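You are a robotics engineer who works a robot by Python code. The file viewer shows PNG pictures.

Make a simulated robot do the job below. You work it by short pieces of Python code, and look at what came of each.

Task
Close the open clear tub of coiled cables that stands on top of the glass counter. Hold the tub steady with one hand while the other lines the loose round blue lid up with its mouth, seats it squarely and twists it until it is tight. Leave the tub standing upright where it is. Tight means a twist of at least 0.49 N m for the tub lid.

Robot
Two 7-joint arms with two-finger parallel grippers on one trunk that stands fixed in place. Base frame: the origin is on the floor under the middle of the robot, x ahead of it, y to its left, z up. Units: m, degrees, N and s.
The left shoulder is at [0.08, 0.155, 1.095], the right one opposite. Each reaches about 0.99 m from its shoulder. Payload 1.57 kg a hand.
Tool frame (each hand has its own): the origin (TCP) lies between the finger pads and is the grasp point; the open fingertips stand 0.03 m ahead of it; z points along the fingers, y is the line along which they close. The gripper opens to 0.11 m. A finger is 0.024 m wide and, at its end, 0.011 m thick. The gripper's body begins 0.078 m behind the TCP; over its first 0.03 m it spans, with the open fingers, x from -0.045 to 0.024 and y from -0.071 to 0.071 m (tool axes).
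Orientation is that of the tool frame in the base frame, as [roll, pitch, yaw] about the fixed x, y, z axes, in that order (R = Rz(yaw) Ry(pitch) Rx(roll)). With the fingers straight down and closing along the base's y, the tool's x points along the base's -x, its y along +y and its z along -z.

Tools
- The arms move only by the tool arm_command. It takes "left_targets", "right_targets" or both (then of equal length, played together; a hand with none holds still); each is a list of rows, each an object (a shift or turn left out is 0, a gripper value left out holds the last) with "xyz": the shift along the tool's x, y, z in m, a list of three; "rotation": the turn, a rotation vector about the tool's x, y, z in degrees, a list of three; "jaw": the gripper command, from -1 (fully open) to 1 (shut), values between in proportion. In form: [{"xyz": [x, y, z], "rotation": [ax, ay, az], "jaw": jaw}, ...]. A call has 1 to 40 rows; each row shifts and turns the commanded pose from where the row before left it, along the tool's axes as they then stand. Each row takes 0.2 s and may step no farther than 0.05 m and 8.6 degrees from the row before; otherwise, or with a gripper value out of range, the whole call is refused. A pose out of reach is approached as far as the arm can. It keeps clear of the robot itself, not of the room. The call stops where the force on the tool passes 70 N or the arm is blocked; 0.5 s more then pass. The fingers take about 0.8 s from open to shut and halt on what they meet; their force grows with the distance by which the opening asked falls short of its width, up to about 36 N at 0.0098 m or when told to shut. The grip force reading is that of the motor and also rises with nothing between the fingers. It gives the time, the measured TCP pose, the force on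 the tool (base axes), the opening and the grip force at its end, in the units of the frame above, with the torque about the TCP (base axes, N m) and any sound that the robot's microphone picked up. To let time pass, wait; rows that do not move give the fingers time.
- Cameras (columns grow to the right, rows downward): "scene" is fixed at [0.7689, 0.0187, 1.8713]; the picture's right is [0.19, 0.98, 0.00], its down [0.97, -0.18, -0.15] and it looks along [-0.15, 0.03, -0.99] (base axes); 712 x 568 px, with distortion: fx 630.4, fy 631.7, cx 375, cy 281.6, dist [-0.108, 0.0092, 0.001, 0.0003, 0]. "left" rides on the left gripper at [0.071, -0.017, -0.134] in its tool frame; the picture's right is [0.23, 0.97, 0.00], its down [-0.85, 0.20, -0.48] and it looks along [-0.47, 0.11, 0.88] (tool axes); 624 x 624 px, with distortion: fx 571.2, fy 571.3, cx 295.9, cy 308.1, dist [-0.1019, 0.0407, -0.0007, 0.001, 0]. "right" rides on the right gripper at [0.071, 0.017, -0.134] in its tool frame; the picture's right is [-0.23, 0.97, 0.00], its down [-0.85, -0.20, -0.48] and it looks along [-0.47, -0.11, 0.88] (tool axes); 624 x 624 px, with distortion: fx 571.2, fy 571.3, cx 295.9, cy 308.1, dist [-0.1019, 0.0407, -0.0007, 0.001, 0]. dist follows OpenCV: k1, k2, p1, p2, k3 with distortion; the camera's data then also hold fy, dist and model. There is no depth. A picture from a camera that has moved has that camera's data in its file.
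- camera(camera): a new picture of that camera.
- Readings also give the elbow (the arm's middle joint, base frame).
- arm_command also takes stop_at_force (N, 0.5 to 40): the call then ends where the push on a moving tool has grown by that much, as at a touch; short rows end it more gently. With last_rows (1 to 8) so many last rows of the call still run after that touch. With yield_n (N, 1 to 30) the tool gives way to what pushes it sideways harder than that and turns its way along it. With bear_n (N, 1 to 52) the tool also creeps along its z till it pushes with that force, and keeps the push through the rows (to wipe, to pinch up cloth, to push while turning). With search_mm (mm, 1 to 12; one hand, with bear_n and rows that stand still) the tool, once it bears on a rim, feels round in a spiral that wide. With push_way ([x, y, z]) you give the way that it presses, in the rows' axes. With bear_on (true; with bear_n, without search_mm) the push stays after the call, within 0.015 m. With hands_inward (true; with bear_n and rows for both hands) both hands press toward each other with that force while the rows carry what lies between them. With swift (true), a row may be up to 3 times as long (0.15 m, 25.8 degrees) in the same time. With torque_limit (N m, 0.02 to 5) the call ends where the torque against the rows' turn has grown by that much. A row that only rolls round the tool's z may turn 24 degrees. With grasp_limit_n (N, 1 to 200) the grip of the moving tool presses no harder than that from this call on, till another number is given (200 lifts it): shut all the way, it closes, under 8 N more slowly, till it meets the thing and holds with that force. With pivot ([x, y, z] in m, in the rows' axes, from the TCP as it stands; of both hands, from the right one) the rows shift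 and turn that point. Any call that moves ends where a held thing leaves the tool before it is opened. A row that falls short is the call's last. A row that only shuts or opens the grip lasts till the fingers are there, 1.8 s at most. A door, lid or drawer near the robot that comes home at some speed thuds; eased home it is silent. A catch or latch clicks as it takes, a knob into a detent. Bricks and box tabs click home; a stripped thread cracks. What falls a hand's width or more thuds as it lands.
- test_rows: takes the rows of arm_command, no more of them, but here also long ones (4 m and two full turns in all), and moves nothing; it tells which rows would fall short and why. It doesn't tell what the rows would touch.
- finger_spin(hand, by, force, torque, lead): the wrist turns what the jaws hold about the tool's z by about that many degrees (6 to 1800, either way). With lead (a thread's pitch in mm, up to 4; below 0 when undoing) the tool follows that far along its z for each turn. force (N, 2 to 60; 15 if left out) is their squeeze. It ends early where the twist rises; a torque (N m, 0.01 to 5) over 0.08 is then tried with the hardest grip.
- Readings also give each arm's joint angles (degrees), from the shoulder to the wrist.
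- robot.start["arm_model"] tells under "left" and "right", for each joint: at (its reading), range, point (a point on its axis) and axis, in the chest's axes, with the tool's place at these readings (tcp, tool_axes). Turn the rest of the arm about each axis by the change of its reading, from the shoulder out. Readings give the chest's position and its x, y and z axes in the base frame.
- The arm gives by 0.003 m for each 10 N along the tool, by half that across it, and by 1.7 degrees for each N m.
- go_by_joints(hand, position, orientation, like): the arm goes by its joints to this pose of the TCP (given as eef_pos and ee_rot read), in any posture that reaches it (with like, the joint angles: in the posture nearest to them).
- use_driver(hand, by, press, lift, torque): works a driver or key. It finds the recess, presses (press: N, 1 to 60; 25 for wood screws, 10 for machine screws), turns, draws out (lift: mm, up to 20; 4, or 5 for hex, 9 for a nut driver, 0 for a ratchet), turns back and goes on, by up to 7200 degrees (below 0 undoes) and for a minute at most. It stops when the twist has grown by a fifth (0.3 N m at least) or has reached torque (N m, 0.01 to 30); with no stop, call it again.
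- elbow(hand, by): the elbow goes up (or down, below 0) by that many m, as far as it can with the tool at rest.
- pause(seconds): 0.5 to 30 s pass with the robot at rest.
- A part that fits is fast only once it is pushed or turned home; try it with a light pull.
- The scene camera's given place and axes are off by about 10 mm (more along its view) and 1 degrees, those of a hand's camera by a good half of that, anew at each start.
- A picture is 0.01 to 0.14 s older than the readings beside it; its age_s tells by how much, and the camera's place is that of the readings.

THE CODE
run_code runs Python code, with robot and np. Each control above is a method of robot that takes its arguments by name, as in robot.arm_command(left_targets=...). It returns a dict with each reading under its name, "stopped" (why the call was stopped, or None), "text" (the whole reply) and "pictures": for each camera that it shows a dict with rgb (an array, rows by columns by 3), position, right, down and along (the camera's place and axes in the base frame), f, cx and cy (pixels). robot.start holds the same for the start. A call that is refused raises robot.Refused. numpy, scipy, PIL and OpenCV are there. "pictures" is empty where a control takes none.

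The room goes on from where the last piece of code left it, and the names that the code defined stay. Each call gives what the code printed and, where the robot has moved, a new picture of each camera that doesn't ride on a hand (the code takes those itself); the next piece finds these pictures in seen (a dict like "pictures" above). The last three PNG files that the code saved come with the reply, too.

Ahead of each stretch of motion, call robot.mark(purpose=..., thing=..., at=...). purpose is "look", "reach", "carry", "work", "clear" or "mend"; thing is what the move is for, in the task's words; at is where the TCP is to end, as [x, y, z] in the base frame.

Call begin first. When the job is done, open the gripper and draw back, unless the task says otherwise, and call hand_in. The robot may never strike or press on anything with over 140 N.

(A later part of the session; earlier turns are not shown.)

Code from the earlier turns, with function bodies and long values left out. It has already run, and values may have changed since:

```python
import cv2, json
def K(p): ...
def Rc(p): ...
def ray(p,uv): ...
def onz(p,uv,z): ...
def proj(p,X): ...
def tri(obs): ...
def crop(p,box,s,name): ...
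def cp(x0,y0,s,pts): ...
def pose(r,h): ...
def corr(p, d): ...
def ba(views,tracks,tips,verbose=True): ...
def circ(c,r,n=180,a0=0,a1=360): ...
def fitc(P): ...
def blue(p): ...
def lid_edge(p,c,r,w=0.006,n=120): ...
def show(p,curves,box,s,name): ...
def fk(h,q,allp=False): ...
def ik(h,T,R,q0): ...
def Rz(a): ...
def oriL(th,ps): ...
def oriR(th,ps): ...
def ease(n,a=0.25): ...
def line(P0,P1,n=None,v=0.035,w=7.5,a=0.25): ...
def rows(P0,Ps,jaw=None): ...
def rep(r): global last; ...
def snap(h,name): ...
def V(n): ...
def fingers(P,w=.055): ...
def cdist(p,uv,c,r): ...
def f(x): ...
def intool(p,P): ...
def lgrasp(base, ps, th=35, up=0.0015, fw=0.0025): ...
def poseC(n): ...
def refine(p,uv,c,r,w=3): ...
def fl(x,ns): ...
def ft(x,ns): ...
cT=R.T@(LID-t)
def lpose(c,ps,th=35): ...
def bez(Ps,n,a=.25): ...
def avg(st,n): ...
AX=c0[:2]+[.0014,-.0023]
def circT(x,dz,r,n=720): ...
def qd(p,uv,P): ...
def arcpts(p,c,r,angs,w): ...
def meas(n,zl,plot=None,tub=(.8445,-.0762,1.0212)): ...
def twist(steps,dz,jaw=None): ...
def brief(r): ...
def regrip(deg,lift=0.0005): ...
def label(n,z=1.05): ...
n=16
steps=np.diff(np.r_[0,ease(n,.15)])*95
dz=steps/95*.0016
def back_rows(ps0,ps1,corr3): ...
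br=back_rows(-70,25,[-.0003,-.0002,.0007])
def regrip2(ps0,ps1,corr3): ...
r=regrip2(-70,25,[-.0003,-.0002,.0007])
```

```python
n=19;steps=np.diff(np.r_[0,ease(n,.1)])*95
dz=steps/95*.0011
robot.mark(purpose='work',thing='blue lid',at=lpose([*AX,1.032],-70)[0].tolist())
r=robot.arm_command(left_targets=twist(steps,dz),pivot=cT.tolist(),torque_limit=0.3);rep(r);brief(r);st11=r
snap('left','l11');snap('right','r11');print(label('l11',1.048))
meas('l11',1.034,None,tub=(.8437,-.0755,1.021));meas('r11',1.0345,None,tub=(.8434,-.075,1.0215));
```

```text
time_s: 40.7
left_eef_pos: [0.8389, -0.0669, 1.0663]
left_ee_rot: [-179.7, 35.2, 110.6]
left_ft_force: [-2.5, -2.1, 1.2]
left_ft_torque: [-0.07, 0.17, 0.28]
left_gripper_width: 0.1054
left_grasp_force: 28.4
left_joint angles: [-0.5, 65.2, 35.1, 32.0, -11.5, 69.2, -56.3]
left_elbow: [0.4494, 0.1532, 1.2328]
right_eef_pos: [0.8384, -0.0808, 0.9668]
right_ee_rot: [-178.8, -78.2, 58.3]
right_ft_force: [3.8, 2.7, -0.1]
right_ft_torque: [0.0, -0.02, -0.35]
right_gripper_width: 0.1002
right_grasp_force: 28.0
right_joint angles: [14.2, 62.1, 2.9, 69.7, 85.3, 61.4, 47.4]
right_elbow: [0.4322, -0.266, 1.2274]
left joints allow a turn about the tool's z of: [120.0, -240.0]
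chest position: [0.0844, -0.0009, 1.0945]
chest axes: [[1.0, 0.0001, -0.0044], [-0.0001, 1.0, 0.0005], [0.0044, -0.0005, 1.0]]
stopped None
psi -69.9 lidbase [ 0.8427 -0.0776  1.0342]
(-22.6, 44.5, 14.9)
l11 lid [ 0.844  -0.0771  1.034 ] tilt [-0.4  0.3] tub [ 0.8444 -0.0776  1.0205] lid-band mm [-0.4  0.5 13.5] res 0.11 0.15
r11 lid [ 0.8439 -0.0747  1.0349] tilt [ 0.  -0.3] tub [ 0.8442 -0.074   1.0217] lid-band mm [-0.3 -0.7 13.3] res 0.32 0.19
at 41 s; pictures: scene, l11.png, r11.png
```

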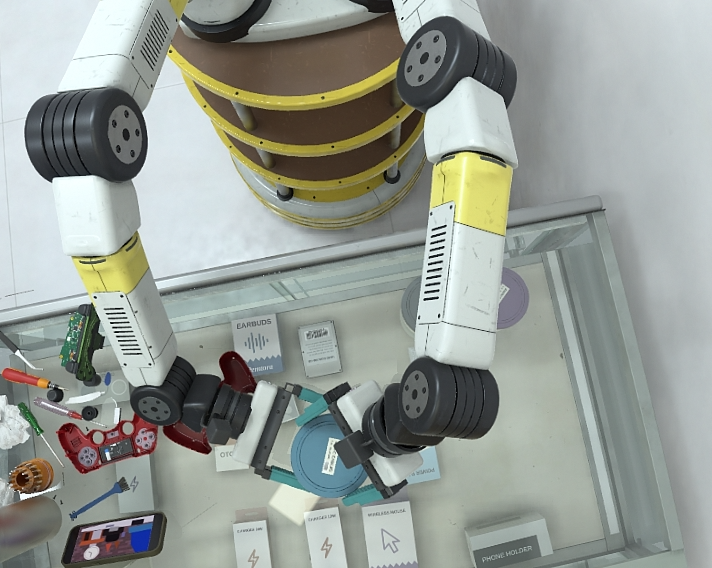

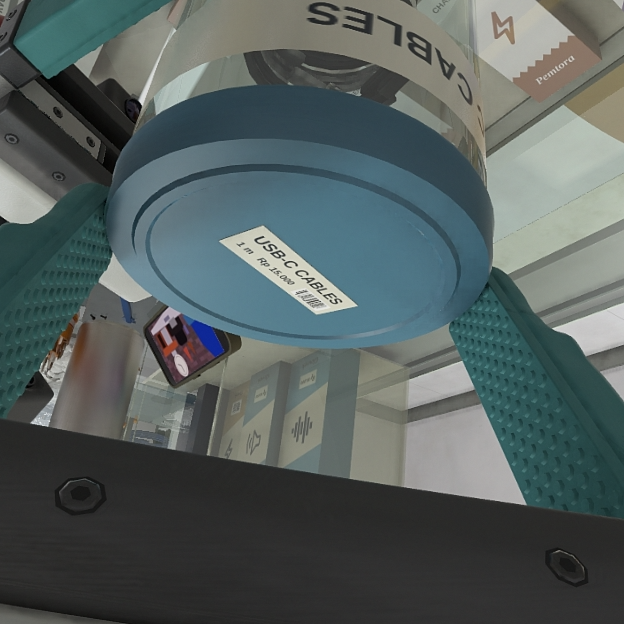

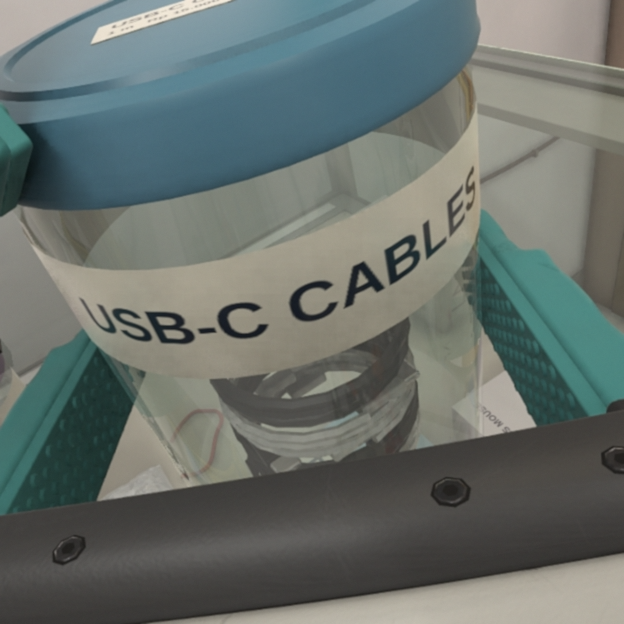

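```python
robot.mark(purpose='work',thing='blue lid',at=lpose([*AX,1.034],-10)[0].tolist())
r=regrip2(-70,-10,[-.0001,-.0001,.001]);rep(r);brief(r);st12=r
snap('left','l12');snap('right','r12');print(label('l12',1.048))
meas('l12',1.034,None,tub=(.8437,-.0755,1.021));meas('r12',1.0345,None,tub=(.8434,-.075,1.0215));
```

```text
42.8 0.1102 [0.3, 0.5, 0.5]
45.7 None [-0.1, 0.0, -0.4] [-0.02, -0.02, -0.05] [0.8324, -0.0757, 1.0651]
time_s: 46.5
left_eef_pos: [0.8322, -0.0752, 1.0648]
left_ee_rot: [179.8, 35.0, 170.2]
left_ft_force: [-0.6, 1.0, 0.1]
left_mean force: [-0.09, 0.54, -0.06]
left_ft_torque: [0.0, -0.03, -0.01]
left_gripper_width: 0.106
left_grasp_force: 28.7
left_joint angles: [-22.0, 47.7, -2.5, 64.9, -20.0, 36.9, 21.0]
left_elbow: [0.373, 0.0768, 1.3435]
right_eef_pos: [0.8382, -0.084, 0.9651]
right_ee_rot: [-178.4, -78.4, 58.5]
right_ft_force: [0.7, -0.6, 0.9]
right_mean force: [0.16, -0.45, 0.4]
right_ft_torque: [0.03, 0.09, 0.02]
right_gripper_width: 0.1002
right_grasp_force: 28.2
right_joint angles: [14.3, 62.4, 2.8, 69.1, 84.6, 62.3, 47.9]
right_elbow: [0.434, -0.2673, 1.2269]
left joints allow a turn about the tool's z of: [210.0, -190.0]
chest position: [0.0843, -0.0013, 1.0945]
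chest axes: [[1.0, 0.0, -0.0043], [0.0, 1.0, 0.0008], [0.0043, -0.0008, 1.0]]
stopped None
psi -9.5 lidbase [ 0.8433 -0.077   1.0326]
(-22.0, 44.7, 14.8)
l12 lid [ 0.8432 -0.0767  1.0338] tilt [-0.1 -0.1] tub [ 0.843  -0.0767  1.0213] lid-band mm [ 0.1 -0.1 12.5] res 0.17 0.12
r12 lid [ 0.8447 -0.0752  1.035 ] tilt [ 0.6 -0.7] tub [ 0.8447 -0.0739  1.0209] lid-band mm [-0.  -1.2 14.1] res 0.22 0.24
at 47 s; pictures: scene, l12.png, r12.png
```

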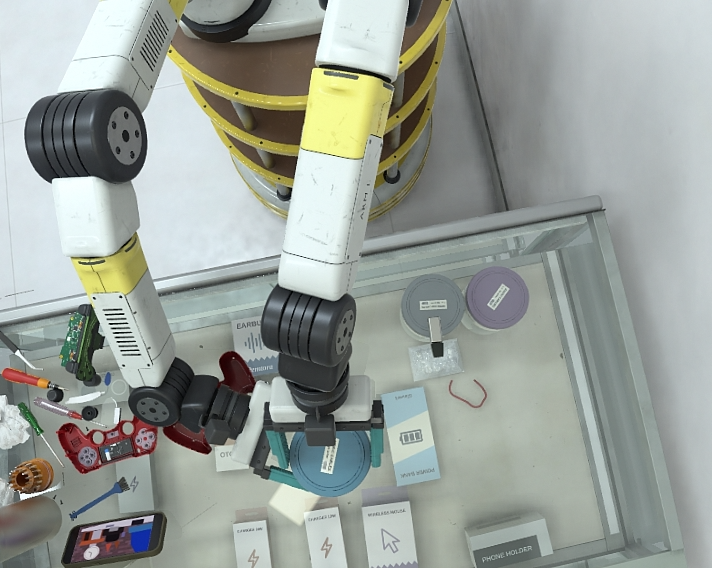

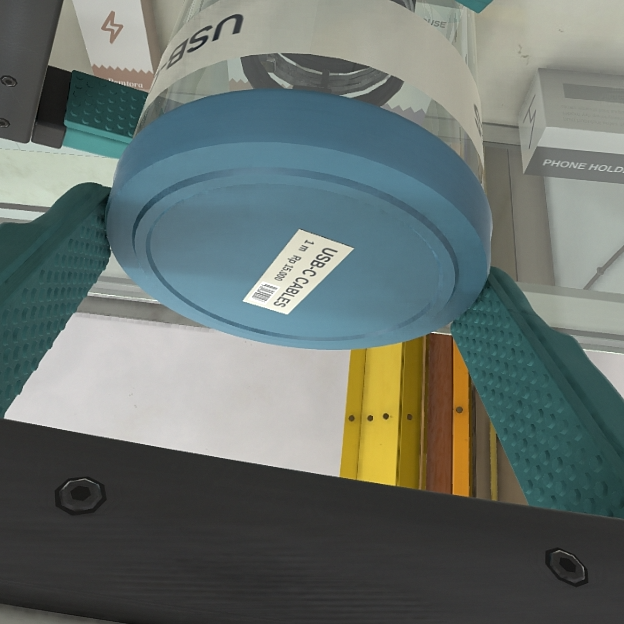

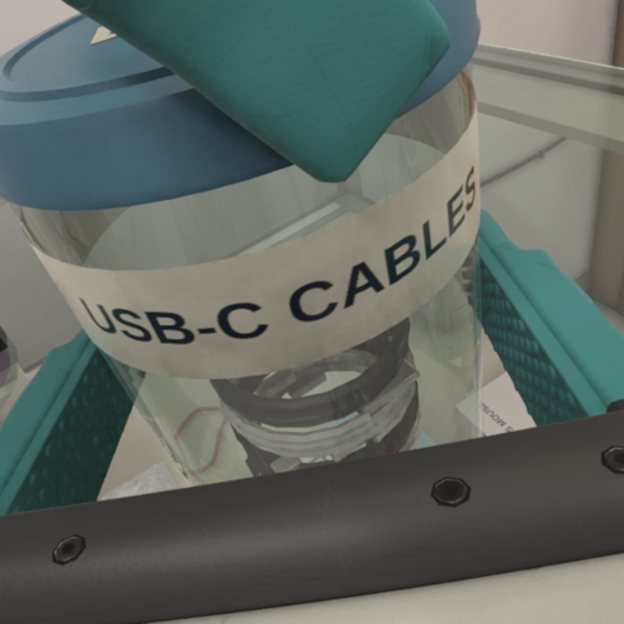

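```python
steps=np.full(38,1.5);dz=steps/360*.0035
robot.mark(purpose='work',thing='blue lid',at=lpose([*AX,1.0325],-35)[0].tolist())
r=robot.arm_command(left_targets=twist(steps,dz),pivot=cT.tolist(),torque_limit=0.7);rep(r);brief(r);st13=r
def axt(r):
    for h in ('left','right'):
        d=np.array(r[h+'_eef_pos'])-[.8435,-.076,0];print(h,'torque about the tub axis',r[h+'_ft_torque'][2]+np.cross(d,r[h+'_ft_force'])[2])
axt(r)
snap('left','l13');snap('right','r13');print(label('l13',1.048))
meas('l13',1.034,None,tub=(.8437,-.0755,1.021));
```

```text
time_s: 51.2
left_eef_pos: [0.8343, -0.0723, 1.066]
left_ee_rot: [179.9, 35.0, 158.5]
left_ft_force: [-0.2, -0.3, 0.1]
left_ft_torque: [-0.01, -0.06, 0.01]
left_gripper_width: 0.106
left_grasp_force: 28.3
left_joint angles: [-14.4, 47.3, 7.0, 65.3, -17.7, 36.1, 5.1]
left_elbow: [0.3848, 0.1102, 1.3406]
right_eef_pos: [0.8384, -0.0835, 0.965]
right_ee_rot: [-178.7, -78.3, 58.0]
right_ft_force: [-0.2, -0.3, 0.5]
right_ft_torque: [0.01, 0.09, -0.01]
right_gripper_width: 0.1002
right_grasp_force: 27.8
right_joint angles: [14.4, 61.9, 3.0, 70.3, 85.6, 61.2, 46.9]
right_elbow: [0.4343, -0.2638, 1.2287]
left joints allow a turn about the tool's z of: [200.0, -200.0]
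chest position: [0.0844, -0.0011, 1.0945]
chest axes: [[1.0, 0.0001, -0.0044], [-0.0001, 1.0, 0.0007], [0.0044, -0.0007, 1.0]]
stopped in row 10 (left hand): the torque grew by the amount asked; the commanded pose is now the measured one
stopped stopped in row 10 (left hand): the torque grew by the amount asked; the commanded pose is now the measured one
psi -21.3 lidbase [ 0.8448 -0.0764  1.0338]
left torque about the tub axis 0.013499999999999995
right torque about the tub axis -0.009970000000000003
(-33.5, 44.6, 14.8)
l13 lid [ 0.8442 -0.0776  1.034 ] tilt [-0.3  0. ] tub [ 0.8443 -0.0775  1.0213] lid-band mm [-0.2 -0.1 12.7] res 0.18 0.06
at 51 s; pictures: scene, l13.png, r13.png
```

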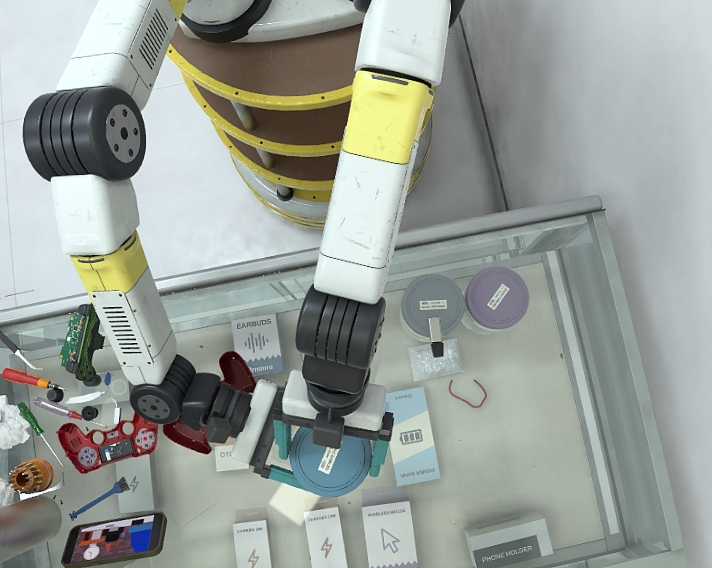

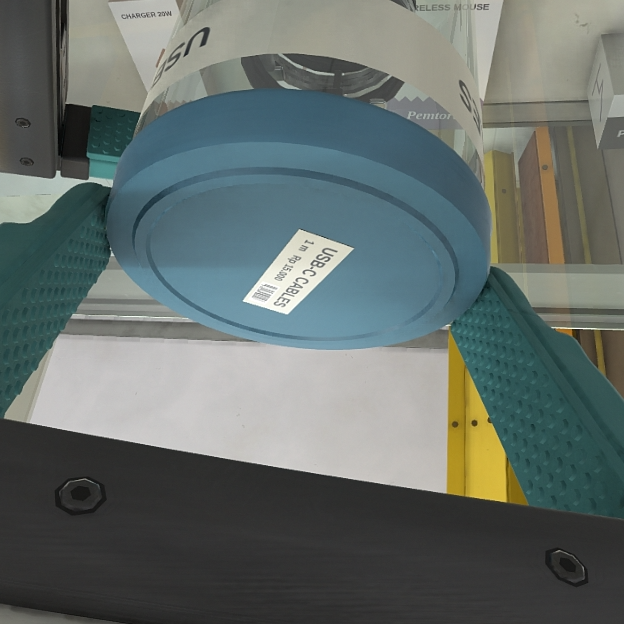

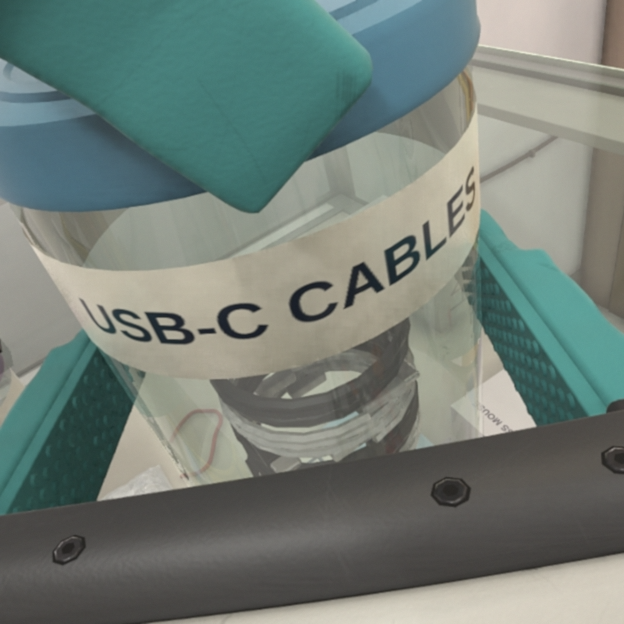

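```python
robot.mark(purpose='work',thing='blue lid',at=lpose([*AX,1.0335],-24)[0].tolist())
r=robot.arm_command(left_targets=twist([1.2,1.0,.8],[0,0,0])+[{},{},{}],pivot=cT.tolist(),torque_limit=0.95);rep(r);brief(r);axt(r);st14=r
snap('left','l14');snap('right','r14');print(label('l14',1.048))
meas('l14',1.034,None,tub=(.8437,-.0755,1.021));
```

```text
time_s: 53.8
left_eef_pos: [0.8336, -0.0713, 1.065]
left_ee_rot: [-179.7, 35.1, 157.1]
left_ft_force: [-0.7, -1.6, 0.5]
left_mean force: [0.46, -1.4, -0.03]
left_ft_torque: [-0.03, -0.01, 0.72]
left_gripper_width: 0.106
left_grasp_force: 28.3
left_joint angles: [-13.1, 47.5, 8.6, 64.8, -17.2, 36.6, 2.4]
left_elbow: [0.3873, 0.1167, 1.3413]
right_eef_pos: [0.8379, -0.084, 0.9668]
right_ee_rot: [-178.7, -78.1, 56.4]
right_ft_force: [-0.1, 2.0, 1.2]
right_mean force: [-0.58, 1.6, 0.77]
right_ft_torque: [-0.04, 0.07, -0.66]
right_gripper_width: 0.1002
right_grasp_force: 28.2
right_joint angles: [14.4, 61.2, 3.3, 71.7, 86.8, 59.8, 45.9]
right_elbow: [0.432, -0.2661, 1.2343]
left joints allow a turn about the tool's z of: [190.0, -210.0]
chest position: [0.0844, -0.0012, 1.0945]
chest axes: [[1.0, 0.0, -0.0044], [0.0, 1.0, 0.0007], [0.0044, -0.0007, 1.0]]
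stopped None
psi -23.4 lidbase [ 0.8439 -0.0758  1.0328]
left torque about the tub axis 0.73913
right torque about the tub axis -0.6720000000000002
(-35.2, 44.8, 14.8)
l14 lid [ 0.8438 -0.0762  1.034 ] tilt [-0.4  0.1] tub [ 0.8439 -0.0762  1.0214] lid-band mm [-0.1 -0.  12.6] res 0.15 0.14
at 54 s; pictures: scene, l14.png, r14.png
```

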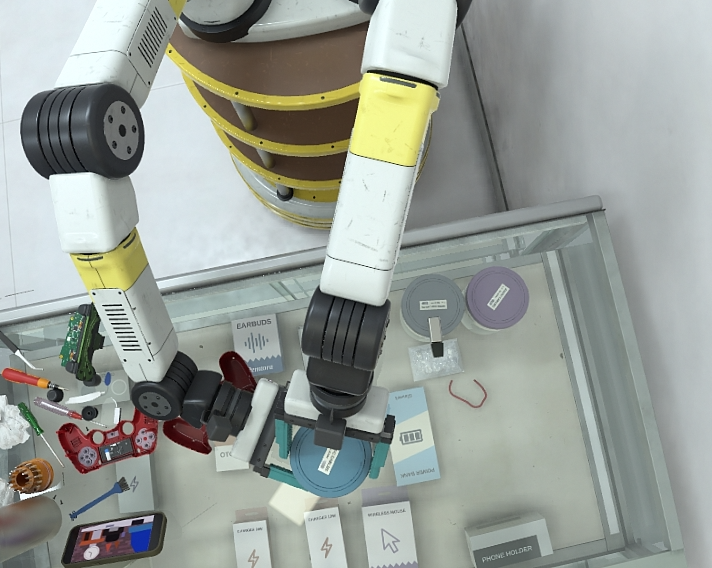

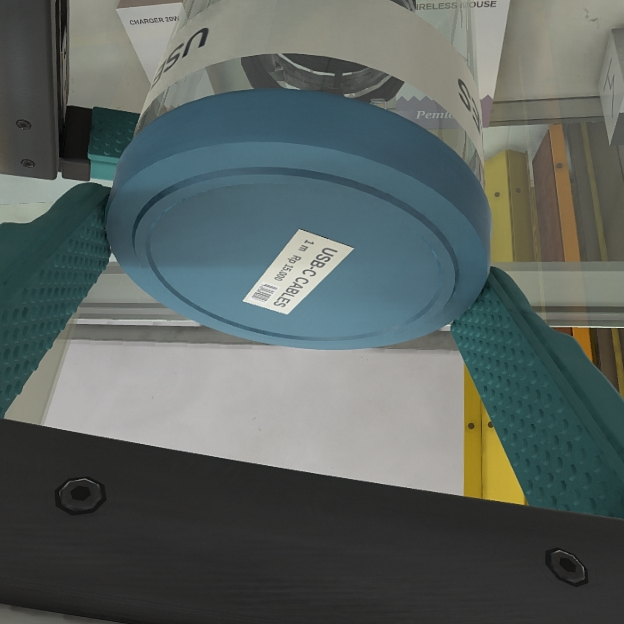

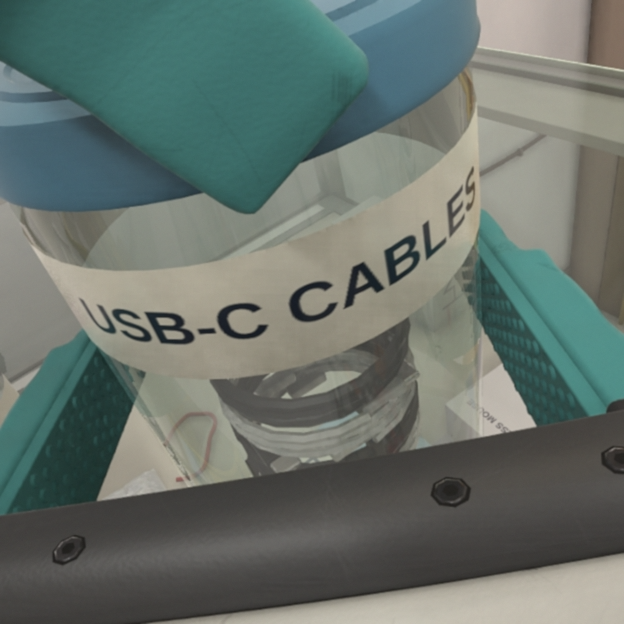

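```python
a=avg(st14,'l14');endL=(a[0]-a[1][:,2]*.15,a[1])
robot.mark(purpose='clear',thing='blue lid',at=endL[0].tolist())
r=robot.arm_command(left_targets=[{'jaw':-1}]);print(r['left_gripper_width'],r['left_ft_force'],r['right_ft_force'])
assert r['left_gripper_width']>.109
lr=rows(a,line(a,endL,9,a=.35))
r=robot.arm_command(left_targets=lr,right_targets=[{}]*3+[{'jaw':-1}]*6);print(r['stopped'],r['right_gripper_width'],r['right_ft_force'])
assert r['right_gripper_width']>.109 and not r['stopped']
b=pose(r,'right');z=b[1][:,2]
C,e=bez([b[0],b[0]-z*.09,b[0]-z*.15+[0,0,.06]],10,a=.35)
robot.mark(purpose='clear',thing='clear tub',at=C[-1].tolist())
r=robot.arm_command(right_targets=rows(b,[(c,b[1]) for c in C]));rep(r)
snap('left','l15');snap('right','r15');print(label('l15',1.048))
meas('l15',1.034,None,tub=(.8437,-.076,1.021));meas('r15',1.0345,None,tub=(.8437,-.075,1.0215));
```

```text
0.11 [0.1, 0.4, 0.2] [-0.4, 0.4, -0.8]
None 0.11 [-0.3, -0.4, 1.3]
time_s: 59.3
left_eef_pos: [0.7547, -0.0381, 1.188]
left_ee_rot: [-179.9, 34.9, 155.9]
left_ft_force: [0.1, -0.7, -0.3]
left_ft_torque: [-0.01, -0.01, -0.04]
left_gripper_width: 0.11
left_grasp_force: 0.1
left_joint angles: [-11.2, 29.7, 11.1, 75.8, -14.6, 43.5, 0.4]
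left_elbow: [0.2991, 0.1532, 1.4233]
right_eef_pos: [0.7625, -0.2092, 1.0573]
right_ee_rot: [-178.9, -78.3, 57.6]
right_ft_force: [0.4, -0.9, 0.3]
right_ft_torque: [0.03, 0.04, 0.0]
right_gripper_width: 0.11
right_grasp_force: 0.1
right_joint angles: [24.7, 46.8, 0.4, 81.6, 79.0, 71.7, 49.8]
right_elbow: [0.3623, -0.3231, 1.313]
right joints allow a turn about the tool's z of: [120.0, -220.0]
chest position: [0.0852, -0.0019, 1.0947]
chest axes: [[1.0, 0.0, -0.0038], [0.0, 1.0, 0.0009], [0.0038, -0.0009, 1.0]]
(-34.0, 44.5, 14.6)
l15 lid [ 0.8428 -0.0783  1.0351] tilt [-0.3 -0.1] tub [ 0.8246 -0.068   1.0493] lid-band mm [ 18.2 -10.2 -14.2] res 0.1 0.57
r15 lid [ 0.8422 -0.0768  1.0355] tilt [ 0.2 -0.1] tub [ 0.8423 -0.0763  1.0225] lid-band mm [-0.2 -0.5 12.9] res 0.05 0.07
at 59 s; pictures: scene, l15.png, r15.png
```

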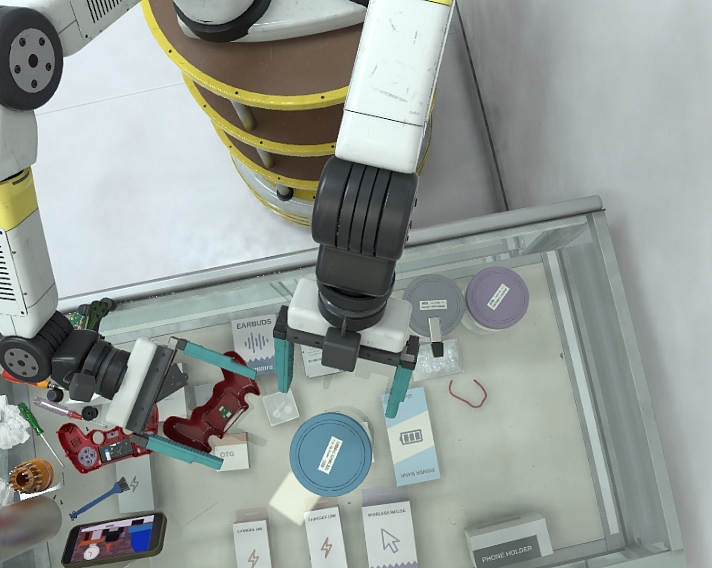

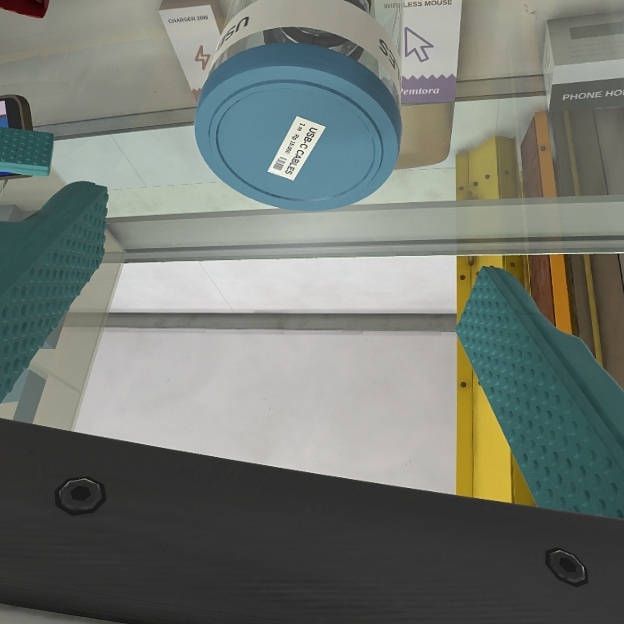

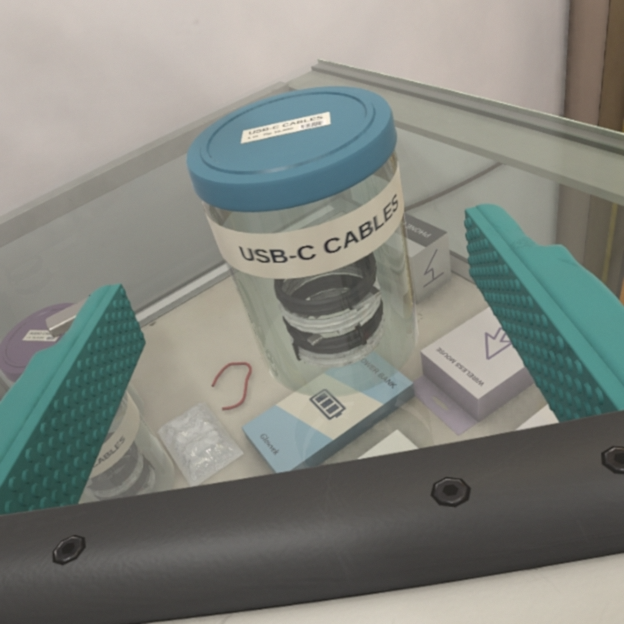

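Request:
hand_in()

```text
Handed in.
```

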